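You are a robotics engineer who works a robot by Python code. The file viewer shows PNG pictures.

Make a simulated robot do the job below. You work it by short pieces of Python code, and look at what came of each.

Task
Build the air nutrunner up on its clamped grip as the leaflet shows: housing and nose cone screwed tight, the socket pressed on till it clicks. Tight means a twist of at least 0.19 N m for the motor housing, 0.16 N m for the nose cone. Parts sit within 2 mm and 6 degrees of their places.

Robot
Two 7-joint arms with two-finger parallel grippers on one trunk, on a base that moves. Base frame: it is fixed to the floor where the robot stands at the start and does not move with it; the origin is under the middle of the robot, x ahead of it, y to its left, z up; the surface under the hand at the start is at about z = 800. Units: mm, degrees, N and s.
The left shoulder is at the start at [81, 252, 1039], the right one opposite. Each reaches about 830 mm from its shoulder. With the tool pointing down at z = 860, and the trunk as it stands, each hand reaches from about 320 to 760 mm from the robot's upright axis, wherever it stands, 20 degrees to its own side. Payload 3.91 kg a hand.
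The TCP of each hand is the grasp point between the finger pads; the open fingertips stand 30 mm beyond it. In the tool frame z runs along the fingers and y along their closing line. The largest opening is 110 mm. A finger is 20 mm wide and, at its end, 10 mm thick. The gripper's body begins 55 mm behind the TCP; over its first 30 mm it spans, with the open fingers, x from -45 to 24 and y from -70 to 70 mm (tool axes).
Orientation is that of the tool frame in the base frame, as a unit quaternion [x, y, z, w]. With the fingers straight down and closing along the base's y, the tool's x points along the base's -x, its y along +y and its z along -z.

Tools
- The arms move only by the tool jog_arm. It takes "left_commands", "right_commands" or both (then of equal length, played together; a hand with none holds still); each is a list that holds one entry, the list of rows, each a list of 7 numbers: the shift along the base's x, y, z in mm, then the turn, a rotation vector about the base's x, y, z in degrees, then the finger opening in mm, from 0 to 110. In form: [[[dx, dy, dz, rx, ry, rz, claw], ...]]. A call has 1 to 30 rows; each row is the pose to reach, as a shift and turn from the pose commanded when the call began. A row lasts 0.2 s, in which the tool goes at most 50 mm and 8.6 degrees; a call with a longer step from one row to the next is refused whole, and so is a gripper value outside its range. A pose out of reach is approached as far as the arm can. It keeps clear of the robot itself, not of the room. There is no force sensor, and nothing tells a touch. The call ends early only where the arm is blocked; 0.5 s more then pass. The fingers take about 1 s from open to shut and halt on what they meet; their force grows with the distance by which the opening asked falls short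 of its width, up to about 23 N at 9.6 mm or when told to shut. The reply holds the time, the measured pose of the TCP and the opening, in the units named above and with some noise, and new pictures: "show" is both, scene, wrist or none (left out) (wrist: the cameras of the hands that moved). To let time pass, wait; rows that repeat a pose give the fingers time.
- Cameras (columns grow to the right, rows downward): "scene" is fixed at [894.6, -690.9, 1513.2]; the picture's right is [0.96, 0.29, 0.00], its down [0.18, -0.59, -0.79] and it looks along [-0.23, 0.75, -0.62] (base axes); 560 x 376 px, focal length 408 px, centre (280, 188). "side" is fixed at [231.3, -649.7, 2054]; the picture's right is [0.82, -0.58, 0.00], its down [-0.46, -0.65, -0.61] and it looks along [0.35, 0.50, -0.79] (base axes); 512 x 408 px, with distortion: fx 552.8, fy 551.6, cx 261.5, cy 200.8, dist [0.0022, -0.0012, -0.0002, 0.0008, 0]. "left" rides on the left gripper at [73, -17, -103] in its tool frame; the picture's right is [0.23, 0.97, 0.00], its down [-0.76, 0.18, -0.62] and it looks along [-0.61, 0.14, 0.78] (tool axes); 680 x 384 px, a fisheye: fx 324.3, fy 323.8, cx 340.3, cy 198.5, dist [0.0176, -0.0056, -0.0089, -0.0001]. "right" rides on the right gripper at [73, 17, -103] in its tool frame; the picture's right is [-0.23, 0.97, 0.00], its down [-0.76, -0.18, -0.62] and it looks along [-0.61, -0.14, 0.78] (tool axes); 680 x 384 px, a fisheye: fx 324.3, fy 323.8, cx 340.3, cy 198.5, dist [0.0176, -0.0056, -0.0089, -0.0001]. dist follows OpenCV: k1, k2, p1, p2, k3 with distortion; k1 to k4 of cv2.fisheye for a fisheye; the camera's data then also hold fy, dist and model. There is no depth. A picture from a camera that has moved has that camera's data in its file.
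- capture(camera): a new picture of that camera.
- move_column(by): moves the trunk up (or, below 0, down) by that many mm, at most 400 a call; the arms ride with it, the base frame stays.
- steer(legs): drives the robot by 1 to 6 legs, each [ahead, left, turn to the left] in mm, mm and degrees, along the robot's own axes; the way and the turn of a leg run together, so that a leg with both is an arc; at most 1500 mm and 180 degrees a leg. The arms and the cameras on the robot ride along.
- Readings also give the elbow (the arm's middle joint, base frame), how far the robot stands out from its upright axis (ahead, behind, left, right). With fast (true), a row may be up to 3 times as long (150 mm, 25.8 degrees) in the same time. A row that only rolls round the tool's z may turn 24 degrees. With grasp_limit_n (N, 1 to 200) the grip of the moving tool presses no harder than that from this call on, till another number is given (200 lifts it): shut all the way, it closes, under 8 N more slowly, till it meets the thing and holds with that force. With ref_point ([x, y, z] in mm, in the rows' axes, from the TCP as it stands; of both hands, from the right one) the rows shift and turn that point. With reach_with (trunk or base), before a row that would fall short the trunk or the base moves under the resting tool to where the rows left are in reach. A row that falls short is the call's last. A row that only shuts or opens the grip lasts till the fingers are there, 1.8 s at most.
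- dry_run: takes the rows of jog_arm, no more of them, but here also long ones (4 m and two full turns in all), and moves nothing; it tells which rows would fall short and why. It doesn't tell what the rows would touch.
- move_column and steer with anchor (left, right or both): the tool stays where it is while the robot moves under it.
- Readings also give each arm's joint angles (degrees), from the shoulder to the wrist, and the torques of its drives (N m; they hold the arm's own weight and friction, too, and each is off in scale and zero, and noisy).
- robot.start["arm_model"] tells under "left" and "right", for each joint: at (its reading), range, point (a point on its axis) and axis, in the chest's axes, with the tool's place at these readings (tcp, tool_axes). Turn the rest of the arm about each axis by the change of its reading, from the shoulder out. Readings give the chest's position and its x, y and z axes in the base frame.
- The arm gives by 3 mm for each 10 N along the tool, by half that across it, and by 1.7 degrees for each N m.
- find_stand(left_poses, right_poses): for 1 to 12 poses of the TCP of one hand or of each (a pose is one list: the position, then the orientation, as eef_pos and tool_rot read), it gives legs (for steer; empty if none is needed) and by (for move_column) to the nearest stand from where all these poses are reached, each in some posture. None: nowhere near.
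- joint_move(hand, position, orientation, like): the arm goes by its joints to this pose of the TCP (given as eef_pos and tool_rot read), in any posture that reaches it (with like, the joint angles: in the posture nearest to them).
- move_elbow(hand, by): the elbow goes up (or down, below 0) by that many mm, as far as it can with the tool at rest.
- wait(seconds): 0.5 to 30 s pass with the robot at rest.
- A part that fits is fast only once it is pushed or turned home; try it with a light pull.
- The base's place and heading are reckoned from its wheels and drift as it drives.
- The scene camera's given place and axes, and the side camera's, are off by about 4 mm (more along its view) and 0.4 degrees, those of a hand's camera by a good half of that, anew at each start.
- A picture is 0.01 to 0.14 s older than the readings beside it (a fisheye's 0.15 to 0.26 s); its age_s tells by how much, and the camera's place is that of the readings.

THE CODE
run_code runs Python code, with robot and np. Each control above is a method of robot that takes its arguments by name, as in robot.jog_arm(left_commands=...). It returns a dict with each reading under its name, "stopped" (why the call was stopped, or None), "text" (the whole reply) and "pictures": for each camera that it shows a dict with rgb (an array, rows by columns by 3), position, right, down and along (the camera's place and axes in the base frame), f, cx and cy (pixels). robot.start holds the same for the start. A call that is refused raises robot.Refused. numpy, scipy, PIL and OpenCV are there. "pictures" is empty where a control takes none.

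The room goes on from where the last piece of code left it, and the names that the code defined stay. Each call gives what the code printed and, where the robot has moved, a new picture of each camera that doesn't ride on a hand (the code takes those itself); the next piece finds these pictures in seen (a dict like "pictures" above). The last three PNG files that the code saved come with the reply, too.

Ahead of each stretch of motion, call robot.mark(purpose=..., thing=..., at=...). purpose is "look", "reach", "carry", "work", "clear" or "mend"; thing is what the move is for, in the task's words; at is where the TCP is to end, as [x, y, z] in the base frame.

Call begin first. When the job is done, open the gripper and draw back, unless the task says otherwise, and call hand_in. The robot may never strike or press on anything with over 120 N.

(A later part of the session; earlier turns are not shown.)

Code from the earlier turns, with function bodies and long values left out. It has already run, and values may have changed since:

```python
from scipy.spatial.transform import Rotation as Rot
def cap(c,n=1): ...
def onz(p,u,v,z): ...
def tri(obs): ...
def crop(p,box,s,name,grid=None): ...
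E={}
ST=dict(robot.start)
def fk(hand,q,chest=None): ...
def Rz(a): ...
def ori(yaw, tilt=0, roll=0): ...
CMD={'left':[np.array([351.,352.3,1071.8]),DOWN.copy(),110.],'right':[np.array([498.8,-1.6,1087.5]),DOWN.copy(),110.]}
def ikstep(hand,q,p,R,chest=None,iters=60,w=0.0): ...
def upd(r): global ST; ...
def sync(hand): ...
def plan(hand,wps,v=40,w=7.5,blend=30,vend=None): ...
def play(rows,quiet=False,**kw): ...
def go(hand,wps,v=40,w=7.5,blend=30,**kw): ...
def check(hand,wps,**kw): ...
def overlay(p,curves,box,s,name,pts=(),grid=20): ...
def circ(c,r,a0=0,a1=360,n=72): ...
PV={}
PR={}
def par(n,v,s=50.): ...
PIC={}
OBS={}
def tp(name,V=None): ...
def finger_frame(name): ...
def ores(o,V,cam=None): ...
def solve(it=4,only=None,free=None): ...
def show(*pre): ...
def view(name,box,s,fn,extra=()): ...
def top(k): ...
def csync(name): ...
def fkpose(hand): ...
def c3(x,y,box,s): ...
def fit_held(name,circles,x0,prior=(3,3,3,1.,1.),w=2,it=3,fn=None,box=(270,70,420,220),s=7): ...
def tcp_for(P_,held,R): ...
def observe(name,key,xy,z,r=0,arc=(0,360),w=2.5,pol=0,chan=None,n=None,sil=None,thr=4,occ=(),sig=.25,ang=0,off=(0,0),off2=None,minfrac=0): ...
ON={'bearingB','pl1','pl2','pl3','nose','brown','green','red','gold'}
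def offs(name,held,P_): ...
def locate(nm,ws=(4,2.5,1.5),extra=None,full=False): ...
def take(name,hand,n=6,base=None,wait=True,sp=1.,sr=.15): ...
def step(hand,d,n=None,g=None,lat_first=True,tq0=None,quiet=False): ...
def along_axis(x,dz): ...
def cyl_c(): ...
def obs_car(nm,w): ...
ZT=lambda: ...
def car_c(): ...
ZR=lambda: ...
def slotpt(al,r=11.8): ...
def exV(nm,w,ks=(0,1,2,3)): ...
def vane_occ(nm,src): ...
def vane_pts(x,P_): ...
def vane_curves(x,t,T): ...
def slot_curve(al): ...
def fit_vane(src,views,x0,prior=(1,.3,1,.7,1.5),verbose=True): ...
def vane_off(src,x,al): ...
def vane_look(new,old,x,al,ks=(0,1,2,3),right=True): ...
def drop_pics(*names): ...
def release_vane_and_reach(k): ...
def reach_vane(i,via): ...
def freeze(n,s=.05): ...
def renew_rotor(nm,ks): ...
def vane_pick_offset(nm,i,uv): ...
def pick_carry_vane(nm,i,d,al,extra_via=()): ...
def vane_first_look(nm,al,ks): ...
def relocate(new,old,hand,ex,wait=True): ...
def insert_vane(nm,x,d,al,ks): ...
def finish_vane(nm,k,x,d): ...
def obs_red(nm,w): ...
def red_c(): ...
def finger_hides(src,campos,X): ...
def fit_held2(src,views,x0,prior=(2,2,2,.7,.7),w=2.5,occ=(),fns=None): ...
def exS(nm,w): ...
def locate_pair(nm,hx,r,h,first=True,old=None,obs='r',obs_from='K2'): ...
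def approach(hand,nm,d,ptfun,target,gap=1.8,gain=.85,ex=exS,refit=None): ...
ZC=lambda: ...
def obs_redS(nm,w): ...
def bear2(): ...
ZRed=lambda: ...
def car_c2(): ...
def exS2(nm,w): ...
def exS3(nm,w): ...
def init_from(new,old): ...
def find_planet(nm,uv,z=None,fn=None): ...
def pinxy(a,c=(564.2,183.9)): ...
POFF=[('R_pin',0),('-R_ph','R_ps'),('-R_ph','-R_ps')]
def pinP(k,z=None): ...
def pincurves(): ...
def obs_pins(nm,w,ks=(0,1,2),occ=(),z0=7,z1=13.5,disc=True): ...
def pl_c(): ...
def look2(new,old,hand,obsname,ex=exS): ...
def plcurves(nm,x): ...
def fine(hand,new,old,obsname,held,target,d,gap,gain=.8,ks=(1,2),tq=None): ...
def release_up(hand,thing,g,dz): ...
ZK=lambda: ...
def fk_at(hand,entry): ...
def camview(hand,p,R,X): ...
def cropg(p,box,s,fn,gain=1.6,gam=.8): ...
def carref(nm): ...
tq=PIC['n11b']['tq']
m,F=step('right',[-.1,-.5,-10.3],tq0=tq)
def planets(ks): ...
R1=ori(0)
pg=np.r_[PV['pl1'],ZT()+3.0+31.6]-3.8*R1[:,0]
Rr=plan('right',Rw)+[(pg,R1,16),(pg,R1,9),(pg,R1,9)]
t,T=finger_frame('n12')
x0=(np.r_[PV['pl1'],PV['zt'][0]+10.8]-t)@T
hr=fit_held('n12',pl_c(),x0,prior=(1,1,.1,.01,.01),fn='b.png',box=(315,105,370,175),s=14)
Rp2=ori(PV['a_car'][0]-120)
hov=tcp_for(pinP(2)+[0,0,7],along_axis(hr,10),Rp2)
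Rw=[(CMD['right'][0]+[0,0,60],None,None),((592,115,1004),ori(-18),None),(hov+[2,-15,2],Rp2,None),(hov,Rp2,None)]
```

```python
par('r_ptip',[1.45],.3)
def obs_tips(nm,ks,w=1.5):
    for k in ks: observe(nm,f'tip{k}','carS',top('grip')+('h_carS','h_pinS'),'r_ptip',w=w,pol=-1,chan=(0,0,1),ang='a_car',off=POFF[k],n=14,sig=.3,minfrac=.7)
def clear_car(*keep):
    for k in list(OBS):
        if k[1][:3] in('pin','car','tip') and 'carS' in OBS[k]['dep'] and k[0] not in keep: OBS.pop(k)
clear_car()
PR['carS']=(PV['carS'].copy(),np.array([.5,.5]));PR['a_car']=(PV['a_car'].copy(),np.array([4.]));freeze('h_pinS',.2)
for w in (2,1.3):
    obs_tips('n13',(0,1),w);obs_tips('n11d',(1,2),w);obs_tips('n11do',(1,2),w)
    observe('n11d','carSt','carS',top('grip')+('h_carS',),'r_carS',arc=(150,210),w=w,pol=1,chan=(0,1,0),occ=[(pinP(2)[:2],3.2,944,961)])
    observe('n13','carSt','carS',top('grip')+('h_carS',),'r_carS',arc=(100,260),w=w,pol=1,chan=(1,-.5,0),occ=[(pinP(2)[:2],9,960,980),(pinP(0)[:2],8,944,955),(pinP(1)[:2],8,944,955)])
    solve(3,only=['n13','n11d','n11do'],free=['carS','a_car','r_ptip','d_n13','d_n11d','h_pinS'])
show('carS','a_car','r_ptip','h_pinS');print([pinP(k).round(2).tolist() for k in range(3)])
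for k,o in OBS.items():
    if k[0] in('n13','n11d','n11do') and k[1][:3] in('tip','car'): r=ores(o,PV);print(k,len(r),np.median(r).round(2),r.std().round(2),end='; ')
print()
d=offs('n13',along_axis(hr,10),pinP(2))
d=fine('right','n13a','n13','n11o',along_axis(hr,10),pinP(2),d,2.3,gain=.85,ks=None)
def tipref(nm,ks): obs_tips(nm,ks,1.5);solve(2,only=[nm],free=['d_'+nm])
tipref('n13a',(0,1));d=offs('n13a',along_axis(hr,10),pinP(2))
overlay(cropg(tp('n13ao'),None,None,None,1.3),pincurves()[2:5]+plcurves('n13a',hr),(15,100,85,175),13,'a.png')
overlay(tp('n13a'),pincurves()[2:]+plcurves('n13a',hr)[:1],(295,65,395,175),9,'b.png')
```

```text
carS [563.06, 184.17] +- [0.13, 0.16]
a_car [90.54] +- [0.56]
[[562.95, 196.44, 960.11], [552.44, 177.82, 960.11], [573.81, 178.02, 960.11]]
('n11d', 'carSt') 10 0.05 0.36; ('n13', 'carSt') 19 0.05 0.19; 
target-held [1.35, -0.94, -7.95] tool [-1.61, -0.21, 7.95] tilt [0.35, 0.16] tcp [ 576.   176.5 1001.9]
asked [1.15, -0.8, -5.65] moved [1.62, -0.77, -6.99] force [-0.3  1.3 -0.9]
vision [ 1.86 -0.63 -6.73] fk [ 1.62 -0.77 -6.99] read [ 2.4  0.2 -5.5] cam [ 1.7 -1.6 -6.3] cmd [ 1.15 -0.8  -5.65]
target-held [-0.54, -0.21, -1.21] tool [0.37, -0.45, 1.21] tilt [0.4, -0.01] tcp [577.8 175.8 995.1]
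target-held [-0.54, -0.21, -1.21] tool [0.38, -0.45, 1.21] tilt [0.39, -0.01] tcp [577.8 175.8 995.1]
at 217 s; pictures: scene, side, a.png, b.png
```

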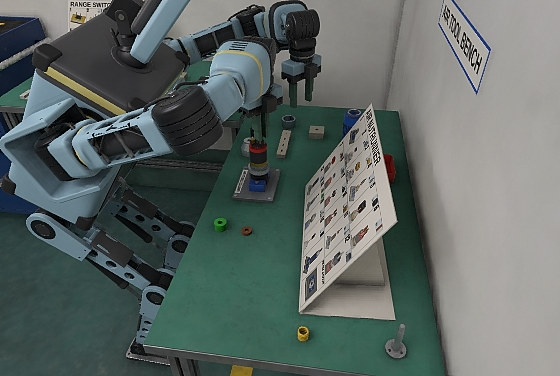

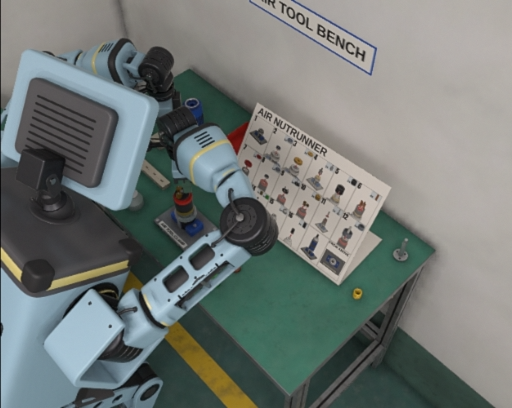

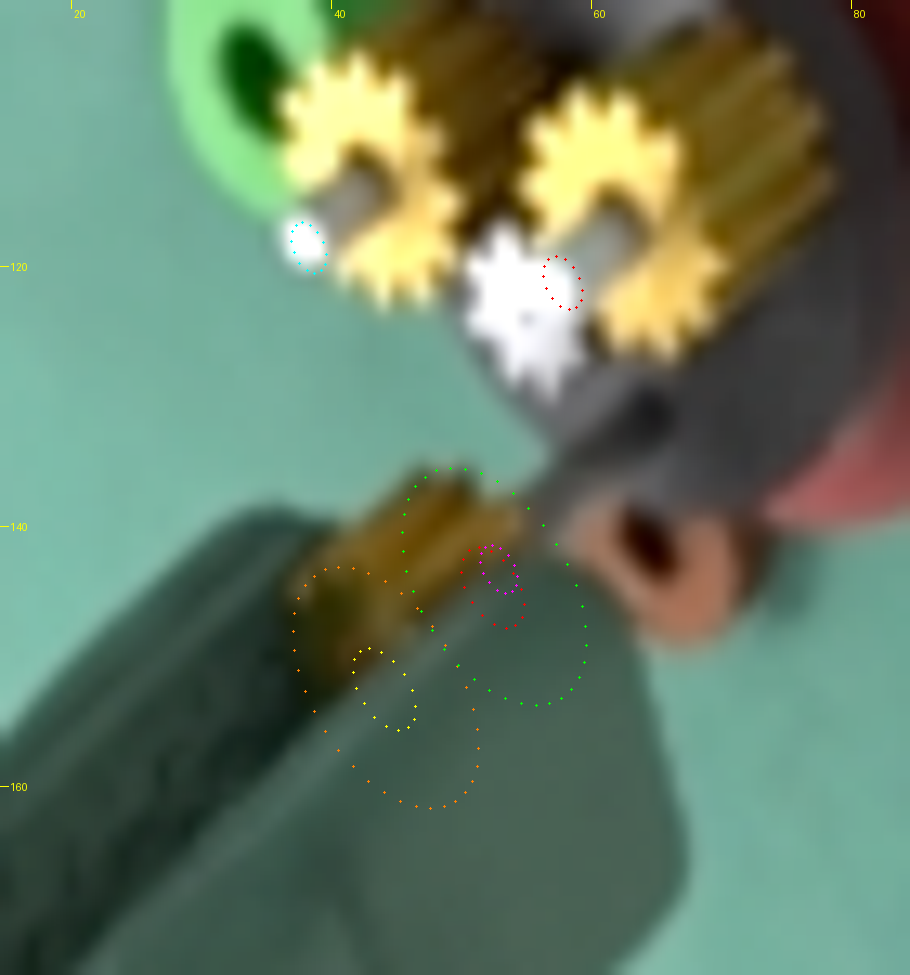

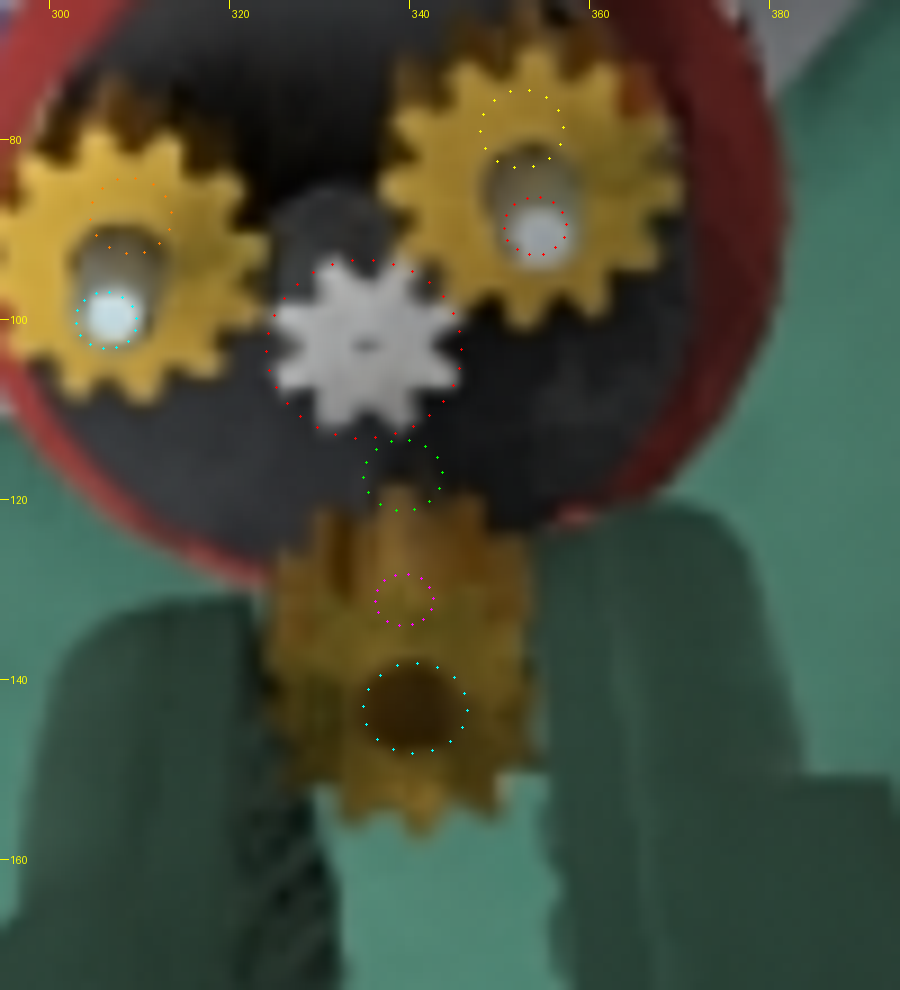

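```python
tq=PIC['n13a']['tq']
d=fine('right','n13b','n13a','n11o',along_axis(hr,10),pinP(2),d,-3.8,gain=.75,ks=None)
nm='n13b'
fit_held(nm,pl_c(),hr,prior=(1,1,.05,.01,.01));print(hr)
overlay(cropg(tp(nm+'o'),None,None,None,1.3),pincurves()[2:5]+plcurves(nm,hr),(15,100,85,175),13,'a.png')
overlay(tp(nm),pincurves()[2:]+plcurves(nm,hr)[:1],(290,65,390,175),9,'b.png')
```

```text
asked [-0.41, -0.15, -5.01] moved [0.2, 0.14, -4.29] force [0.1 0.4 1. ]
vision [-0.14  0.06 -4.48] fk [ 0.16  0.14 -4.29] read [ 0.7 -1.7 -6.1] cam [ 1.   0.7 -5.6] cmd [-0.41 -0.15 -5.01]
target-held [-0.46, -0.26, 3.27] tool [0.25, -0.44, -3.28] tilt [0.48, -0.03] tcp [577.7 175.9 990.7]
held [4.39, -0.02, 23.78, 0.0, 0.0] [(14, 0.34)]
[ 4.4  0.3 23.8 -0.  -0. ]
at 219 s; pictures: scene, side, a.png, b.png
```

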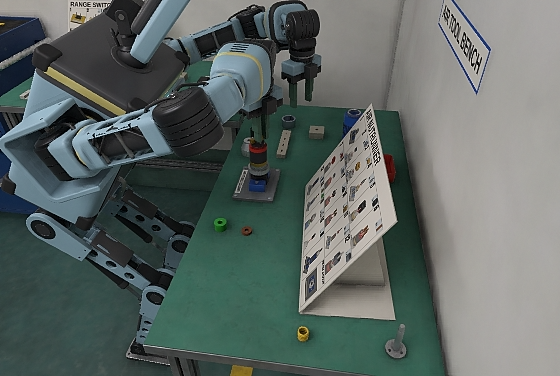

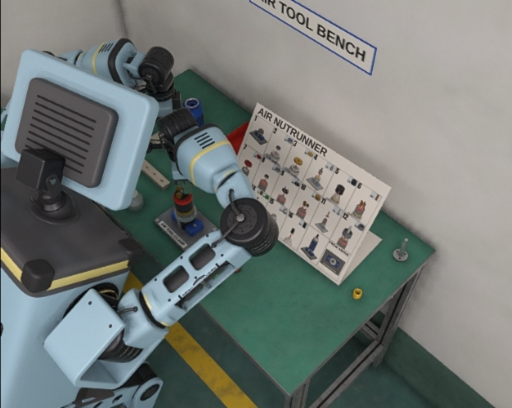

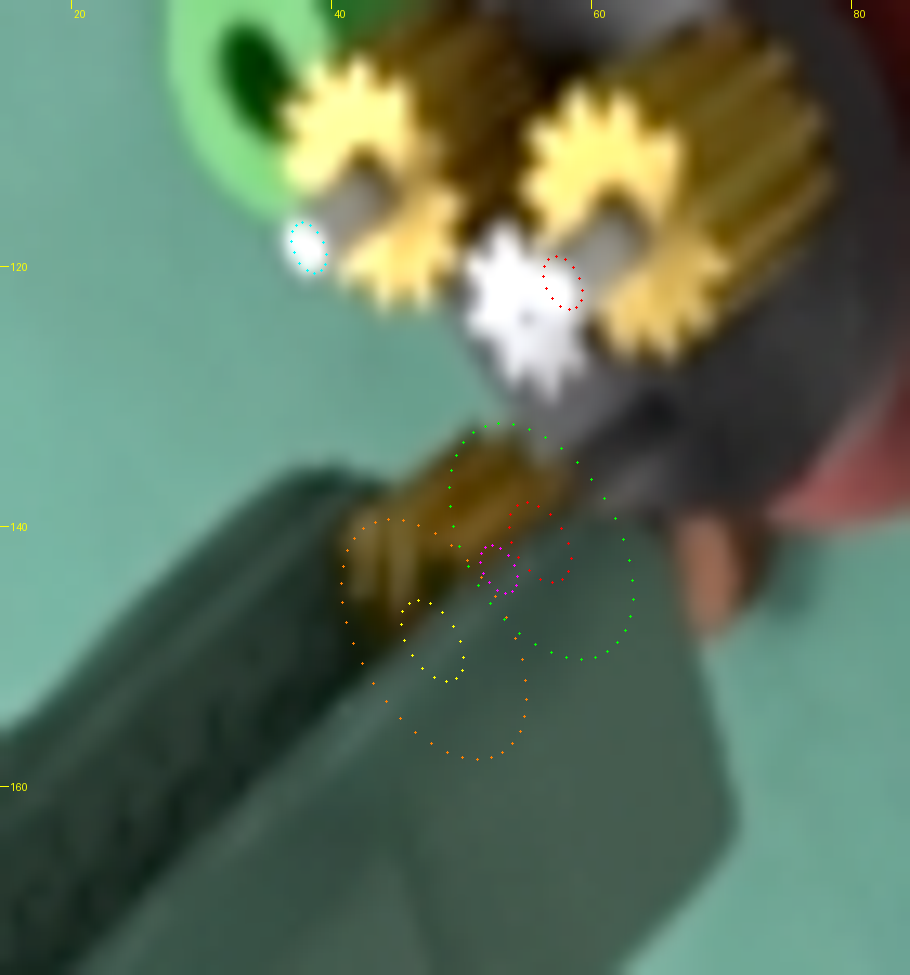

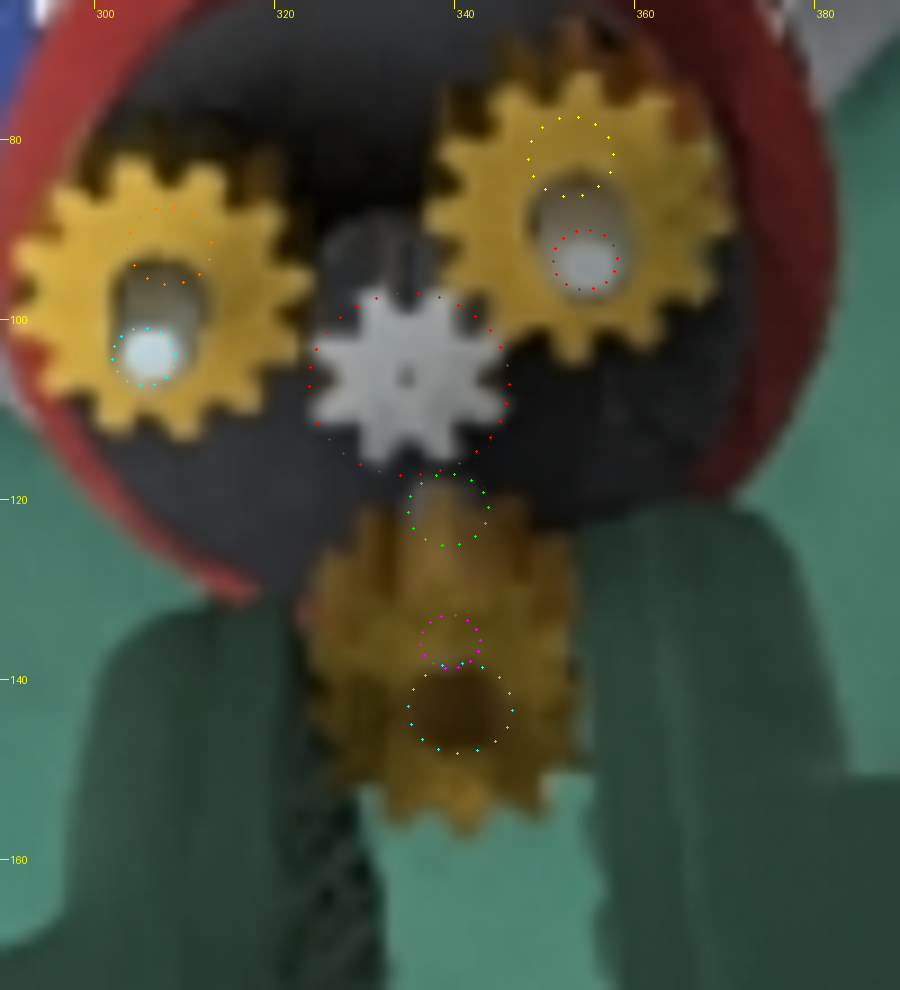

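```python
m,F=step('right',[-.2,-.1,-11.0],tq0=tq)
if F[2]<3.5:
    release_up('right','planet gear',21,26)
look2('n13c','n13b','right','n11o')
overlay(cropg(tp('n13co'),None,None,None,1.2),pincurves()[2:5]+planets((0,1,2)),(20,85,95,165),12,'a.png')
overlay(tp('n13c'),pincurves()[2:5]+planets((0,1,2)),(285,55,390,160),9,'b.png')
```

```text
asked [-0.2, -0.1, -11.0] moved [-0.61, -0.4, -10.78] force [0.7 0.6 0.6]
right t 222.2 pos [ 579.   175.2 1004.3] meas-cmd [0.69, 1.05, -0.94] drot [-0.03, -0.11, -0.08] open 20.3 q [147.0, 16.0, -92.0, 98.0, -67.0, 92.0, -58.0]
vision [-1.09  0.48 15.32] fk [-0.93  0.33 15.38] read [-1.3  1.  15.7] cam [-2.  -0.5 16.2] cmd [-0.2 -0.1 15. ]
at 223 s; pictures: scene, side, a.png, b.png
```

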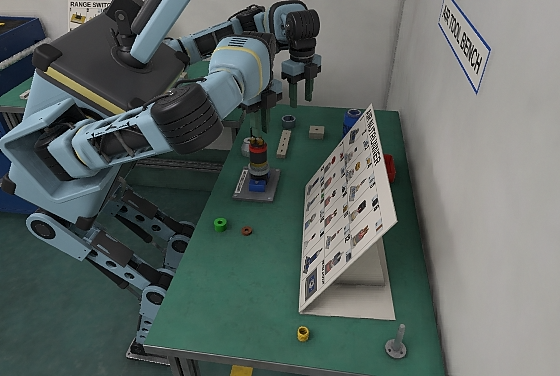

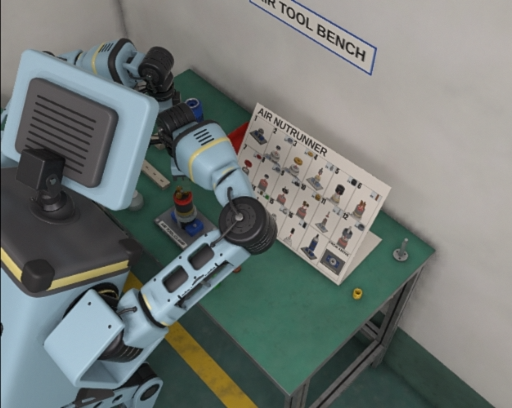

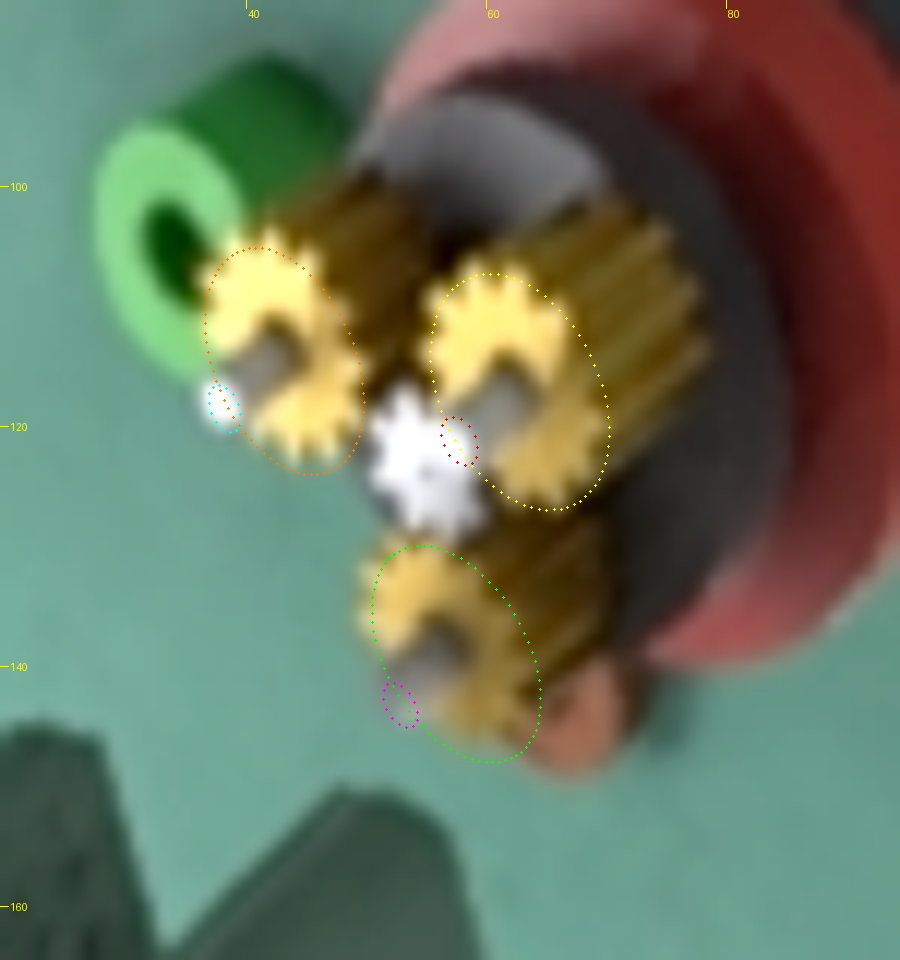

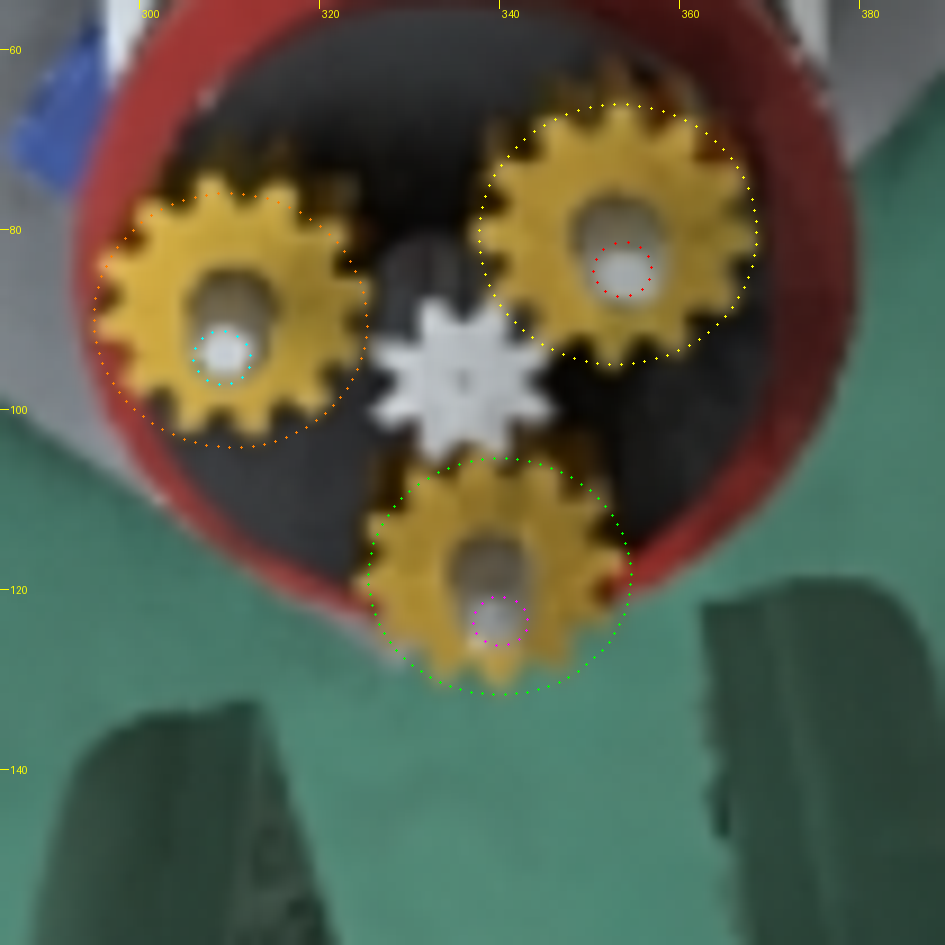

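```python
SC=cap('scene',10);SI=cap('side',10)
crop(SC,(280,270,440,376),7,'a.png',grid=10)
crop(SI,(320,170,450,310),7,'b.png',grid=10)
print(E)
print(ST['chest'] if 'chest' in ST else [k for k in ST])
```

```text
{'bearingA': array([ 558.7, -194.4,  806.8]), 'gold': array([ 644.9, -216.5,  807.5]), 'green': array([527.4, -15.3, 814.1]), 'brown': array([595.8, -11.8, 802.8]), 'carrier': array([579.1, -99.8, 804.1]), 'cyl': array([677.6, -99.9, 833.9]), 'pl1': array([602.7,  47.8, 805.3]), 'pl2': array([639.2,  84.6, 803.1]), 'pl3': array([705.8, 450.8, 803.3]), 'bearingB': array([664.8, 259.7, 802. ]), 'red': array([671.2, 361.1, 802.7]), 'grip': array([563.1, 183.2, 872.8]), 'nose': array([477.2, 332. , 843.2]), 'socket': array([450.6, 435.6, 822.4]), 'ring': array([550.1, 540.7, 825.7]), 'rotor': array([660.2, 504.3, 885.1]), 'housing': array([779.7, 502.8, 901.3]), 'spring': array([ 805.7, -250.4,  820.4]), 'spindle': array([ 980. , -223.2,  873.2]), 'leafTL': array([ 842.6,  241.4, 1067.8]), 'leafTR': array([ 934.8, -167. , 1064.1]), 'leafBR': array([ 785.2, -202.8,  805.7])}
['stopped', 'text', 'time', 'left_eef_pos', 'left_tool_rot', 'left_opening', 'left_joint angles', 'left_joint torques', 'left_elbow', 'right_eef_pos', 'right_tool_rot', 'right_opening', 'right_joint angles', 'right_joint torques', 'right_elbow', 'trunk travel left (down, up)', 'robot x, y, heading', 'stands out', 'chest position', 'chest axes', 'pictures', 'arm_model', "right joints allow a turn about the tool's z of", "left joints allow a turn about the tool's z of"]
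at 223 s; pictures: a.png, b.png
```

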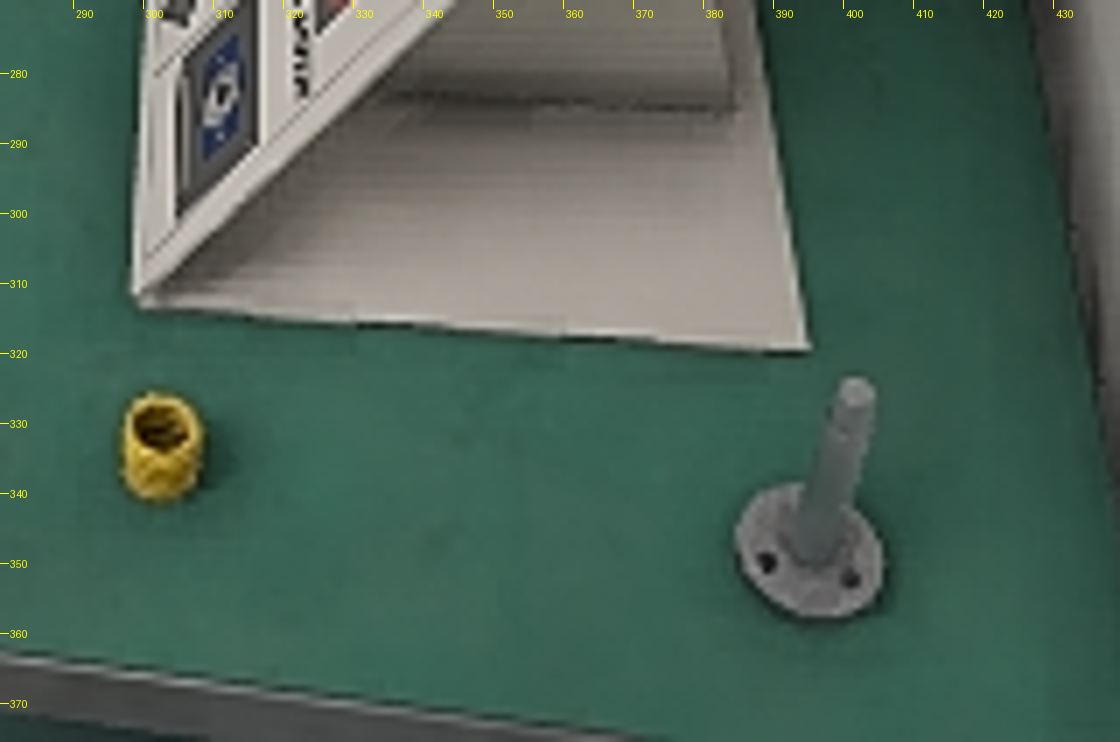

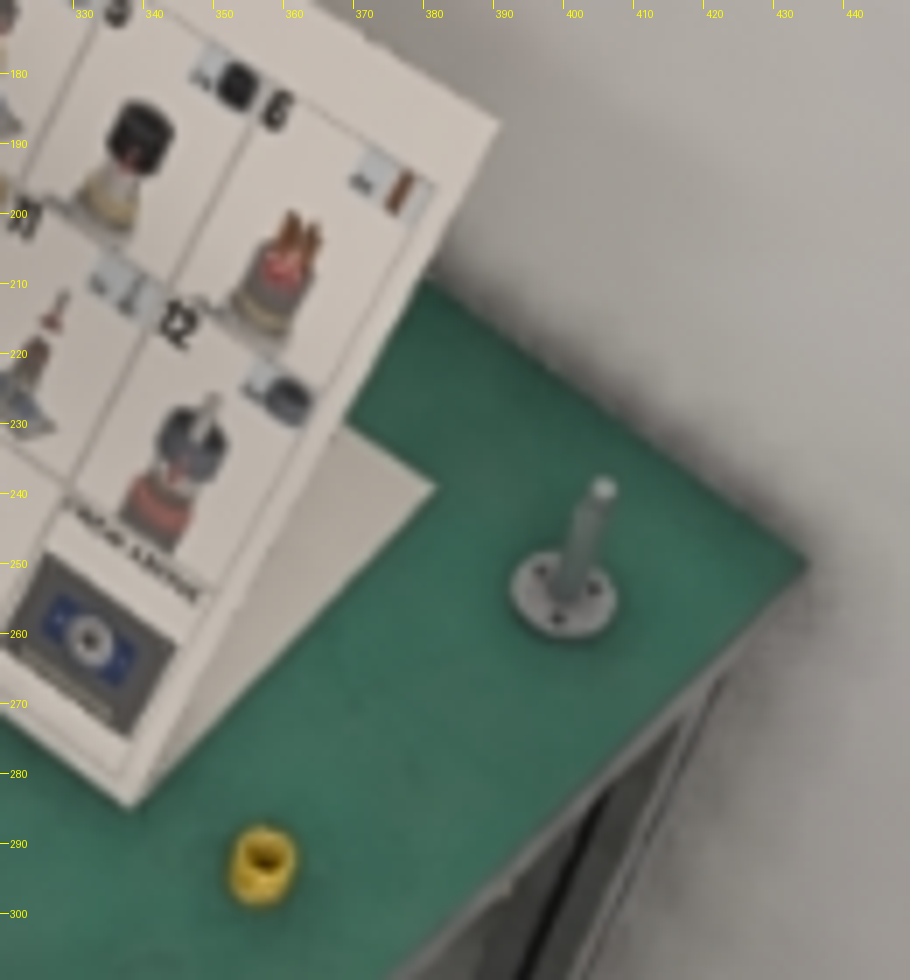

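```python
for k in E:
    if k in PV: print(k,(PV[k][:2]-E[k][:2]).round(1),end='; ')
print()
A=lambda x,y:(SC,*c3(x,y,(280,270),7));B=lambda x,y:(SI,*c3(x,y,(320,170),7))
def T2(a,b):
    r=tri([a,b]);return r
print('top',T2(A(856,392),B(603,488)),'flange',T2(A(810,548),B(565,593)))
print('holes',T2(A(767,562),B(558,618)),T2(A(851,579),B(594,589)),onz(SI,*B(541,571)[1:],805))
print('spring top',T2(A(162,425),B(266,857)))
print('table corner',onz(SI,*B(808,565)[1:],800),onz(SI,*B(430,275)[1:],800),'leaf base',T2(A(809,349),B(436,487)),'BR',T2(A(135,300),B(131,808)))
print(ST['chest position'],ST['stands out'],ST['robot x, y, heading'],ST['trunk travel left (down, up)'])
print(fk('right',ST['right_joint angles'])[2],fk('left',ST['left_joint angles'])[2])
```

```text
bearingA [1.8 3.4]; gold [1.9 3.4]; green [2.9 4.9]; brown [2.5 5.8]; carrier [0.7 2.9]; cyl [1.3 3.4]; pl1 [1.9 5. ]; pl2 [0.6 3. ]; pl3 [-1.2  2.7]; bearingB [-0.4  1.6]; red [-0.8  1. ]; grip [1.1 0.6]; nose [-0.   2.5]; socket [-1.3  2.4]; ring [-6.5  0. ]; rotor [-5.4 -1.7]; 
top (array([ 980.5, -224.1,  876.4]), [array([ 1.7, -2.1]), array([0. , 1.9])]) flange (array([ 981.2, -224.4,  804.5]), [array([ 1.5, -2. ]), array([0.1, 1.8])])
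holes (array([ 970.7, -231.6,  804.9]), [array([ 1.7, -2.2]), array([0.2, 2. ])]) (array([ 992.7, -228.7,  802.3]), [array([ 1.6, -2. ]), array([0.1, 1.8])]) [ 984.  -207.9  805. ]
spring top (array([ 807.1, -249.6,  820.4]), [array([ 1.5, -2. ]), array([0.3, 1.9])])
table corner [1072.4 -263.   800. ] [1049.2  -76.5  800. ] leaf base (array([ 976.5, -158.8,  800.5]), [array([ 1.5, -1.8]), array([0. , 1.7])]) BR (array([ 787.5, -201.2,  803.8]), [array([ 1.6, -2.2]), array([0.3, 2.1])])
[195.7, 124.8, 1052.8] [591.0, 315.0, 478.0, 371.0] [132.5, 116.1, 10.0] [-304.0, 211.0]
[[ 243.6  -51.6 1041.8]
 [ 255.7 -120.5 1041.8]
 [ 347.  -132.7 1080.3]
 [ 562.9 -131.6 1172.8]
 [ 586.9  -32.7 1187.7]
 [ 579.5  175.9 1194.4]
 [ 579.6  175.9 1139.4]] [[ 180.7  306.9 1041.8]
 [ 168.5  375.9 1041.8]
 [ 238.7  443.6 1063.7]
 [ 421.2  579.4 1121.7]
 [ 503.7  525.1 1150.2]
 [ 633.2  367.9 1196.7]
 [ 633.6  368.  1141.7]]
at 223 s; pictures: none, as the robot has not moved
```

```python
SP=np.array([982.5,-221.,0]);SPR=np.array([808.8,-246.3,0])
BR_=np.array([788.5,-199,800.]);TR_=np.array([936.5,-164.5,1066.]);BL_=np.array([694,208,800.]);TL_=np.array([842,243,1067.])
gg=np.linspace(0,1,61)
LEAF=np.array([BR_+(TR_-BR_)*a+(BL_-BR_)*b for a in gg for b in np.linspace(0,1,85)])
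def chest_at(stand):
    c=np.array(ST['chest position'],float);C=np.array(ST['chest axes']).T;x,y,h=ST['robot x, y, heading']
    Q=Rz(stand[2]-h);return Q@(c-[x,y,0])+[stand[0],stand[1],0],Q@C
def arm_spheres(hand,q,chest=None):
    t,T,pts,axs=fk(hand,q,chest);S=[]
    for a in np.linspace(0,1,8): S.append((pts[1]+(pts[3]-pts[1])*a,62,'upper'))
    for a in np.linspace(0,.8,8): S.append((pts[3]+(pts[5]-pts[3])*a,72,'fore'))
    S.append((pts[5],62,'wrist'))
    for z in (-150,-125,-105): S.append((t+T@[0,0,z],42,'column'))
    for x in (-30,9):
        for y in np.linspace(-55,55,6): S.append((t+T@[x,y,-70],20,'body'))
    S.append((t+T@[78,17 if hand=='right' else -17,-112],32,'cam'))
    for z in (-40,-20,0,20): S.append((t+T@[0,0,z],32,'fing'))
    return S
def clear(hand,q,chest=None):
    out={}
    for c,r,n in arm_spheres(hand,q,chest):
        dl=np.linalg.norm(LEAF-c,axis=1).min()-r;dw=-((c[:2]-[1072,-263])@[.990,.139])-r;dt=c[2]-800-r
        for k,v in(('leaf',dl),('wall',dw),('table',dt)):
            if k not in out or v<out[k][0]: out[k]=(round(v),n)
    return out
def path_ik(hand,q,poses,chest=None,n=8):
    t,T=fk(hand,q,chest)[:2];worst={};emax=0;mm=999
    for p,R in poses:
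        rv=Rot.from_matrix(R@T.T).as_rotvec()
        for s in np.linspace(0,1,n+1)[1:]:
            q,e,m,pts=ikstep(hand,q,t+(np.array(p)-t)*s,Rot.from_rotvec(rv*s).as_matrix()@T,chest,25,0.)
            emax=max(emax,e);mm=min(mm,m)
            for k,v in clear(hand,q,chest).items():
                if k not in worst or v[0]<worst[k][0]: worst[k]=v
        t,T=np.array(p,float),R
    return q,round(emax,1),round(mm),worst
q0=np.array(ST['right_joint angles'])
for stand in [(132.5,116.1,10),(175,80,12),(220,40,20),(225,30,10)]:
    ch=chest_at(stand);t,T=fk('right',q0,ch)[:2]
    for phi,tl in [(20,45),(35,35),(45,25),(60,20),(30,0)]:
        R=ori(phi,tl);pg=SP+[0,0,855]-R[:,2]*15
        q,e,m,w=path_ik('right',q0,[((700,-150,1010),ori(10,10)),((830,-310,990),ori(phi,tl*.8)),(pg-R[:,2]*70,R),(pg,R)],ch,n=4)
        print(stand,phi,tl,'err',e,'marg',m,q.round(0).tolist(),clear('right',q,ch)['leaf'],w['leaf'],w['wall'])
```

```text
(132.5, 116.1, 10) 20 45 err 77.0 marg 0 [113.0, 46.0, -76.0, 47.0, -89.0, 46.0, -172.0] (7, 'cam') (2, 'body') (47, 'fing')
(132.5, 116.1, 10) 35 35 err 213.2 marg 0 [119.0, 29.0, -63.0, 13.0, -90.0, 67.0, -172.0] (-7, 'cam') (-7, 'cam') (55, 'fing')
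(132.5, 116.1, 10) 45 25 err 285.4 marg 0 [124.0, 22.0, -70.0, 4.0, -90.0, 78.0, -172.0] (-4, 'column') (-11, 'body') (72, 'body')
(132.5, 116.1, 10) 60 20 err 348.7 marg 0 [124.0, 24.0, -71.0, 2.0, -92.0, 84.0, -172.0] (13, 'body') (-13, 'body') (94, 'body')
(132.5, 116.1, 10) 30 0 err 240.7 marg 0 [125.0, 29.0, -90.0, 24.0, -90.0, 91.0, -165.0] (-9, 'column') (-17, 'body') (103, 'body')
(175, 80, 12) 20 45 err 3.8 marg 0 [122.0, 58.0, -96.0, 72.0, -94.0, 39.0, -172.0] (27, 'body') (0, 'body') (47, 'fing')
(175, 80, 12) 35 35 err 108.8 marg 0 [111.0, 50.0, -69.0, 55.0, -90.0, 62.0, -172.0] (30, 'cam') (21, 'body') (48, 'fing')
(175, 80, 12) 45 25 err 170.1 marg 0 [117.0, 40.0, -70.0, 35.0, -90.0, 76.0, -172.0] (23, 'cam') (23, 'cam') (49, 'fing')
(175, 80, 12) 60 20 err 282.8 marg 0 [119.0, 35.0, -71.0, 27.0, -90.0, 84.0, -172.0] (16, 'cam') (16, 'cam') (48, 'body')
(175, 80, 12) 30 0 err 192.0 marg 0 [125.0, 19.0, -90.0, 2.0, -91.0, 91.0, -172.0] (-15, 'fore') (-15, 'fore') (53, 'body')
(220, 40, 20) 20 45 err 0.0 marg 7 [131.0, 77.0, -107.0, 95.0, -109.0, 39.0, -151.0] (27, 'body') (0, 'body') (47, 'fing')
(220, 40, 20) 35 35 err 46.9 marg 0 [119.0, 73.0, -88.0, 84.0, -88.0, 53.0, -172.0] (32, 'body') (20, 'body') (48, 'fing')
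(220, 40, 20) 45 25 err 96.9 marg 0 [109.0, 65.0, -69.0, 73.0, -90.0, 72.0, -172.0] (40, 'body') (24, 'body') (49, 'fing')
(220, 40, 20) 60 20 err 162.5 marg 0 [109.0, 60.0, -64.0, 64.0, -90.0, 83.0, -172.0] (48, 'cam') (33, 'body') (45, 'body')
(220, 40, 20) 30 0 err 60.2 marg 0 [125.0, 49.0, -90.0, 52.0, -90.0, 92.0, -172.0] (1, 'fore') (1, 'fore') (21, 'wrist')
(225, 30, 10) 20 45 err 0.0 marg 12 [123.0, 59.0, -96.0, 88.0, -110.0, 42.0, -151.0] (27, 'body') (0, 'body') (47, 'fing')
(225, 30, 10) 35 35 err 47.3 marg 0 [118.0, 54.0, -85.0, 75.0, -90.0, 55.0, -172.0] (32, 'body') (20, 'body') (48, 'fing')
(225, 30, 10) 45 25 err 102.2 marg 0 [116.0, 47.0, -75.0, 63.0, -90.0, 72.0, -172.0] (41, 'body') (24, 'body') (49, 'fing')
(225, 30, 10) 60 20 err 172.9 marg 0 [116.0, 40.0, -71.0, 51.0, -90.0, 82.0, -172.0] (44, 'cam') (33, 'body') (48, 'body')
(225, 30, 10) 30 0 err 99.4 marg 0 [125.0, 25.0, -90.0, 29.0, -90.0, 92.0, -172.0] (-8, 'fore') (-8, 'fore') (21, 'wrist')
at 223 s; pictures: none, as the robot has not moved
```

```python
crop(cropg(SC,None,None,None,1.5,.7),(60,200,300,376),5,'a.png',grid=20)
crop(cropg(SI,None,None,None,1.5,.7),(60,240,460,408),3,'b.png',grid=20)
STAND=(216,37,20.5);ch=chest_at(STAND)
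print('shoulders',fk('right',q0,ch)[2][1],fk('left',ST['left_joint angles'],ch)[2][1])
for yaw,tl in [(-110,-12),(-100,-15),(-120,-15),(-90,-15),(-110,-20),(-60,0)]:
    R=ori(yaw,tl);pg=SP+[0,0,859]-R[:,2]*22
    q,e,m,w=path_ik('right',q0,[((700,-150,1010),ori(-60,tl*.3)),((880,-320,1000),ori(yaw,tl)),(pg+[0,-10,70],R),(pg,R)],ch,n=4)
    print(yaw,tl,'err',e,'marg',m,q.round(0).tolist(),clear('right',q,ch),w['leaf'],w['wall'])
```

```text
shoulders [ 380.3 -173.2 1041.8] [ 204.1  299.  1041.8]
-110 -12 err 0.0 marg 10 [132.0, 55.0, -102.0, 56.0, -74.0, 81.0, -51.0] {'leaf': (40, 'body'), 'wall': (13, 'cam'), 'table': (29, 'fing')} (33, 'body') (13, 'cam')
-100 -15 err 0.0 marg 11 [131.0, 55.0, -101.0, 52.0, -70.0, 82.0, -64.0] {'leaf': (48, 'body'), 'wall': (15, 'body'), 'table': (29, 'fing')} (40, 'cam') (15, 'body')
-120 -15 err 0.0 marg 11 [133.0, 58.0, -103.0, 61.0, -74.0, 77.0, -39.0] {'leaf': (37, 'body'), 'wall': (12, 'cam'), 'table': (29, 'fing')} (28, 'body') (12, 'cam')
-90 -15 err 0.0 marg 11 [130.0, 52.0, -101.0, 47.0, -69.0, 86.0, -76.0] {'leaf': (48, 'fore'), 'wall': (10, 'body'), 'table': (29, 'fing')} (33, 'cam') (10, 'body')
-110 -20 err 0.0 marg 12 [132.0, 59.0, -101.0, 58.0, -68.0, 76.0, -54.0] {'leaf': (45, 'body'), 'wall': (23, 'cam'), 'table': (29, 'fing')} (42, 'body') (23, 'cam')
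-60 0 err 0.0 marg 7 [132.0, 49.0, -102.0, 50.0, -82.0, 89.0, -99.0] {'leaf': (2, 'fore'), 'wall': (1, 'body'), 'table': (29, 'fing')} (-16, 'cam') (1, 'body')
at 223 s; pictures: a.png, b.png
```

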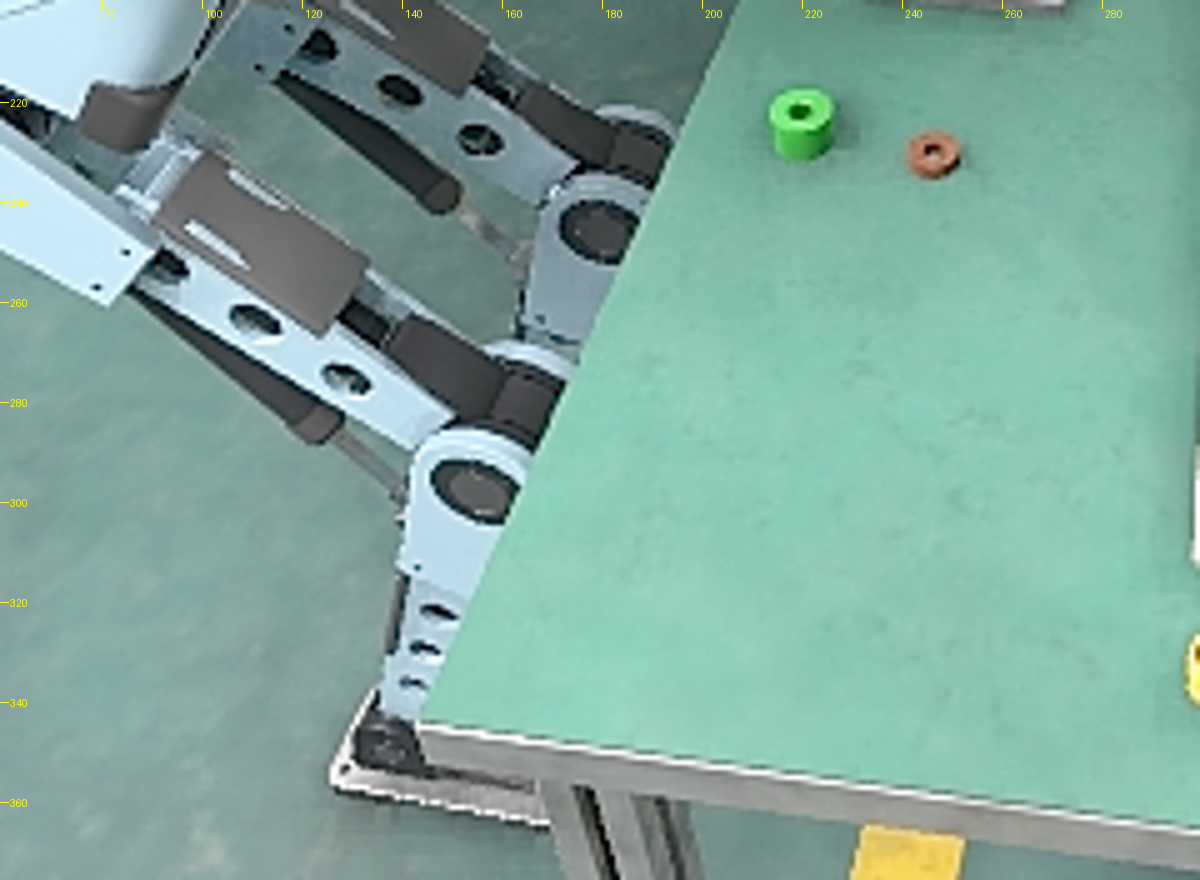

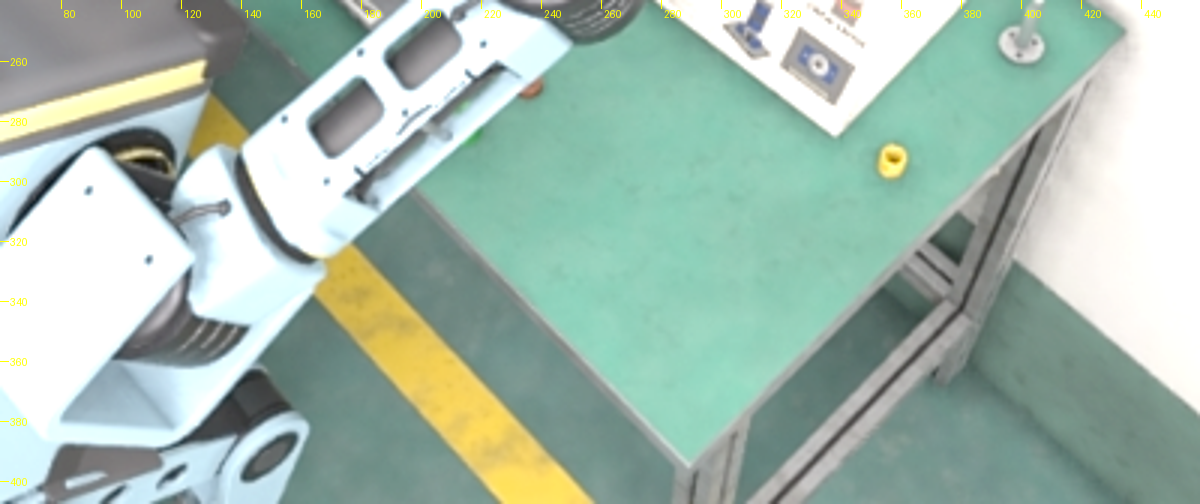

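```python
import linecache
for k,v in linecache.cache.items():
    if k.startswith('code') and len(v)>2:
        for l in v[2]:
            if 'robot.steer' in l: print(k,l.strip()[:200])
for yaw,tl in [(-115,-22),(-120,-22),(-110,-22),(-125,-25)]:
    R=ori(yaw,tl);pg=SP+[0,0,859]-R[:,2]*22
    q,e,m,w=path_ik('right',q0,[((720,-150,1010),ori(-60,tl*.3)),((870,-320,990),ori(yaw,tl)),(pg-R[:,2]*60,R),(pg,R)],ch,n=4)
    print(yaw,tl,'err',e,'marg',m,q.round(0).tolist(),clear('right',q,ch),w['leaf'],w['wall'])
    for y2 in (yaw-6.5+120,yaw-6.5):
        R2_=ori(y2,tl);pp=np.array([564,184,954.5+59+22])-R2_[:,2]*22
        q2,e,m,w=path_ik('right',q,[(pg+[0,0,40],R),((850,-320,1000),R),((690,-100,1050),ori((yaw+y2)/2,tl)),(pp,R2_),(pp-[0,0,22],R2_)],ch,n=4)
        print('   place',y2,e,m,q2.round(0).tolist(),w['leaf'])
ql=np.array(ST['left_joint angles'])
for nm,p,y in [('ring',(545,542,845),20),('housing',(781,506,905),10),('nose',(478,334,835),0),('socket',(450,437,840),20),('green',(530,-10,836),-30),('clampL',(564,184,990),0),('clampHi',(564,184,1150),0)]:
    q,e,m,w=path_ik('left',ql,[((600,380,1000),ori(0)),(p,ori(y))],ch,n=4);print(nm,e,m,q.round(0).tolist(),w)
for nm,p,y in [('spring',(809,-246,840),-40),('green',(530,-10,836),0),('clampR',(564,184,990),0),('clampHi',(564,184,1150),0)]:
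    q,e,m,w=path_ik('right',q0,[((700,-100,1000),ori(-20)),(p,ori(y))],ch,n=4);print(nm,e,m,q.round(0).tolist(),w)
```

```text
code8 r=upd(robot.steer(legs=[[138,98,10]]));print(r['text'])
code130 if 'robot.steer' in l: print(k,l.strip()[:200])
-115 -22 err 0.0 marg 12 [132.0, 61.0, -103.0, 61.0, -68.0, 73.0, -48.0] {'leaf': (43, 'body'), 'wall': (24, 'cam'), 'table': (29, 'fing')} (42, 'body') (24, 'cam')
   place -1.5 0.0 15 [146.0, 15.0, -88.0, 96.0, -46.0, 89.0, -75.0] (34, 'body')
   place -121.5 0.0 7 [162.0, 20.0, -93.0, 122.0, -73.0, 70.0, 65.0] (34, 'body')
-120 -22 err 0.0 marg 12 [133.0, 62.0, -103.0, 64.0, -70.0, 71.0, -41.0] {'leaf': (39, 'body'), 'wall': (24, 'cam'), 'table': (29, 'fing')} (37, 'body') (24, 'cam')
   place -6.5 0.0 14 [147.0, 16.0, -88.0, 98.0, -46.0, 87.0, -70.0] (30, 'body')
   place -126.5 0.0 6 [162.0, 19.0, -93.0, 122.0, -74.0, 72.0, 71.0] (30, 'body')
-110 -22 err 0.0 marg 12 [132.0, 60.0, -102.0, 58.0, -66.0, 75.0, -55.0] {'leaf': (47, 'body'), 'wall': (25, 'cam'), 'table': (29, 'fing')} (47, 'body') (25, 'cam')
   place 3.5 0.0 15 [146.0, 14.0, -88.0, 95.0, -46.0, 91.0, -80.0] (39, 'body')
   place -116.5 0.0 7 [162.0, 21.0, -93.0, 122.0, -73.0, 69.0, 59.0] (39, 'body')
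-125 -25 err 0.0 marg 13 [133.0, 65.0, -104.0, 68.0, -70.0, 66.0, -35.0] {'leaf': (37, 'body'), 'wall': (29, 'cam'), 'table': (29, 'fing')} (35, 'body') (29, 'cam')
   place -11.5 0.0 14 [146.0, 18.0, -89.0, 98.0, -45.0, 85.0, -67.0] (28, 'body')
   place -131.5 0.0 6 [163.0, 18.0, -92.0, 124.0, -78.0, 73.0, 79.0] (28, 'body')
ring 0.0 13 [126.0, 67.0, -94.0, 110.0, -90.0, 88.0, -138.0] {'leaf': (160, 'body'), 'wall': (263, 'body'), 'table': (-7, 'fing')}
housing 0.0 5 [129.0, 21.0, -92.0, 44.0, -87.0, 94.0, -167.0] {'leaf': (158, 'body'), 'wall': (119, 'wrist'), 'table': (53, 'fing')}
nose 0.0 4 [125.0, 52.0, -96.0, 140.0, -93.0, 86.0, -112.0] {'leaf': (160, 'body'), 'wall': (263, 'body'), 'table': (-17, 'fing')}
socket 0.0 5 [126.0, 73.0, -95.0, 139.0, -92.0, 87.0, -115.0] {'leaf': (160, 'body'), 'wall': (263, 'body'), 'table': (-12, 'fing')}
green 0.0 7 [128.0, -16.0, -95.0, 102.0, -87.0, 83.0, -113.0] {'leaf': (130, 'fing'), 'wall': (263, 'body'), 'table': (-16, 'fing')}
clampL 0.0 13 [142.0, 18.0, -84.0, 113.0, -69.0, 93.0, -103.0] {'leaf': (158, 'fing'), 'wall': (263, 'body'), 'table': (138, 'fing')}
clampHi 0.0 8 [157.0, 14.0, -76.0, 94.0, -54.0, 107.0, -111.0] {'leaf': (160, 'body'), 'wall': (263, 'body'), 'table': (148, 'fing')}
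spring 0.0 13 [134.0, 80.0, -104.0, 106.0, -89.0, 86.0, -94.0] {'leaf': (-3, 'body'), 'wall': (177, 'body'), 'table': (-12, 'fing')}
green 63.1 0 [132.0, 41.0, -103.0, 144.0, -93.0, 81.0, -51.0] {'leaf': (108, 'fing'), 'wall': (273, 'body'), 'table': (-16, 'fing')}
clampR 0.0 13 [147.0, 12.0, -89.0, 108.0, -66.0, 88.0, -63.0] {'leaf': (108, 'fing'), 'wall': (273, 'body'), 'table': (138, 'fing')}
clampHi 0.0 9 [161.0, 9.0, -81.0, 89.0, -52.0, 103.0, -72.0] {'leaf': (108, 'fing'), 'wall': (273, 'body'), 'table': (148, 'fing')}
at 223 s; pictures: none, as the robot has not moved
```

```python
RS=ori(-110,-22);pgS=SP+[0,0,859]-RS[:,2]*22
robot.mark(purpose='reach',thing='spindle',at=pgS.round(1).tolist())
old={h:(fkpose(h),finger_frame('n13c' if h=='right' else 'n11o'),CMD[h][0].copy()) for h in('left','right')};b_old=ST['robot x, y, heading']
r=upd(robot.steer(legs=[[59,-97,10.5]]));print(r['text'][:600]);print(ST['robot x, y, heading'])
par('base2',PV['base1'].copy(),1.);PR['base2']=(PV['base1'].copy(),np.array([5,5,.5]));BASE='base2'
take('b2r','right');take('b2l','left',wait=False)
sync('left');sync('right');print(CMD['left'][0],CMD['right'][0],PV['base1'])
view('b2r',(0,0,680,384),2,'a.png',extra=pincurves()[2:5]+[circ((564.2,183.8,ZRed()),23.84)])
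view('b2l',(0,0,680,384),2,'b.png',extra=pincurves()[2:5]+[circ((564.2,183.8,ZRed()),23.84)])
```

```text
time: 224.6
left_eef_pos: [661.5, 375.9, 1006.7]
left_tool_rot: [0.16, 0.987, 0.002, 0.002]
left_opening: 50.3
left_joint angles: [138.6, 33.1, -84.9, 91.5, -77.0, 102.7, -158.5]
left_joint torques: [17.95, -1.08, 8.56, -2.28, 0.03, 0.11, -0.12]
left_elbow: [413.9, 546.0, 1121.5]
right_eef_pos: [641.9, 176.8, 1005.4]
right_tool_rot: [0.164, 0.986, 0.0, 0.001]
right_opening: 20.3
right_joint angles: [147.1, 16.2, -91.5, 98.2, -66.9, 91.8, -58.5]
right_joint torques: [16.48, 1.79, 8.5, -2.58, -0.1, -0.12, 0.05]
right_elbow: [680.8, -128.6, 1173.0]
trunk travel left (down, up): [-304.0, 211.0]
ro
[213.9, 32.9, 20.3]
[ 661.4  375.9 1006.8] [ 641.9  176.9 1005.5] [ 0.  0. -0.]
at 225 s; pictures: scene, side, a.png, b.png
```

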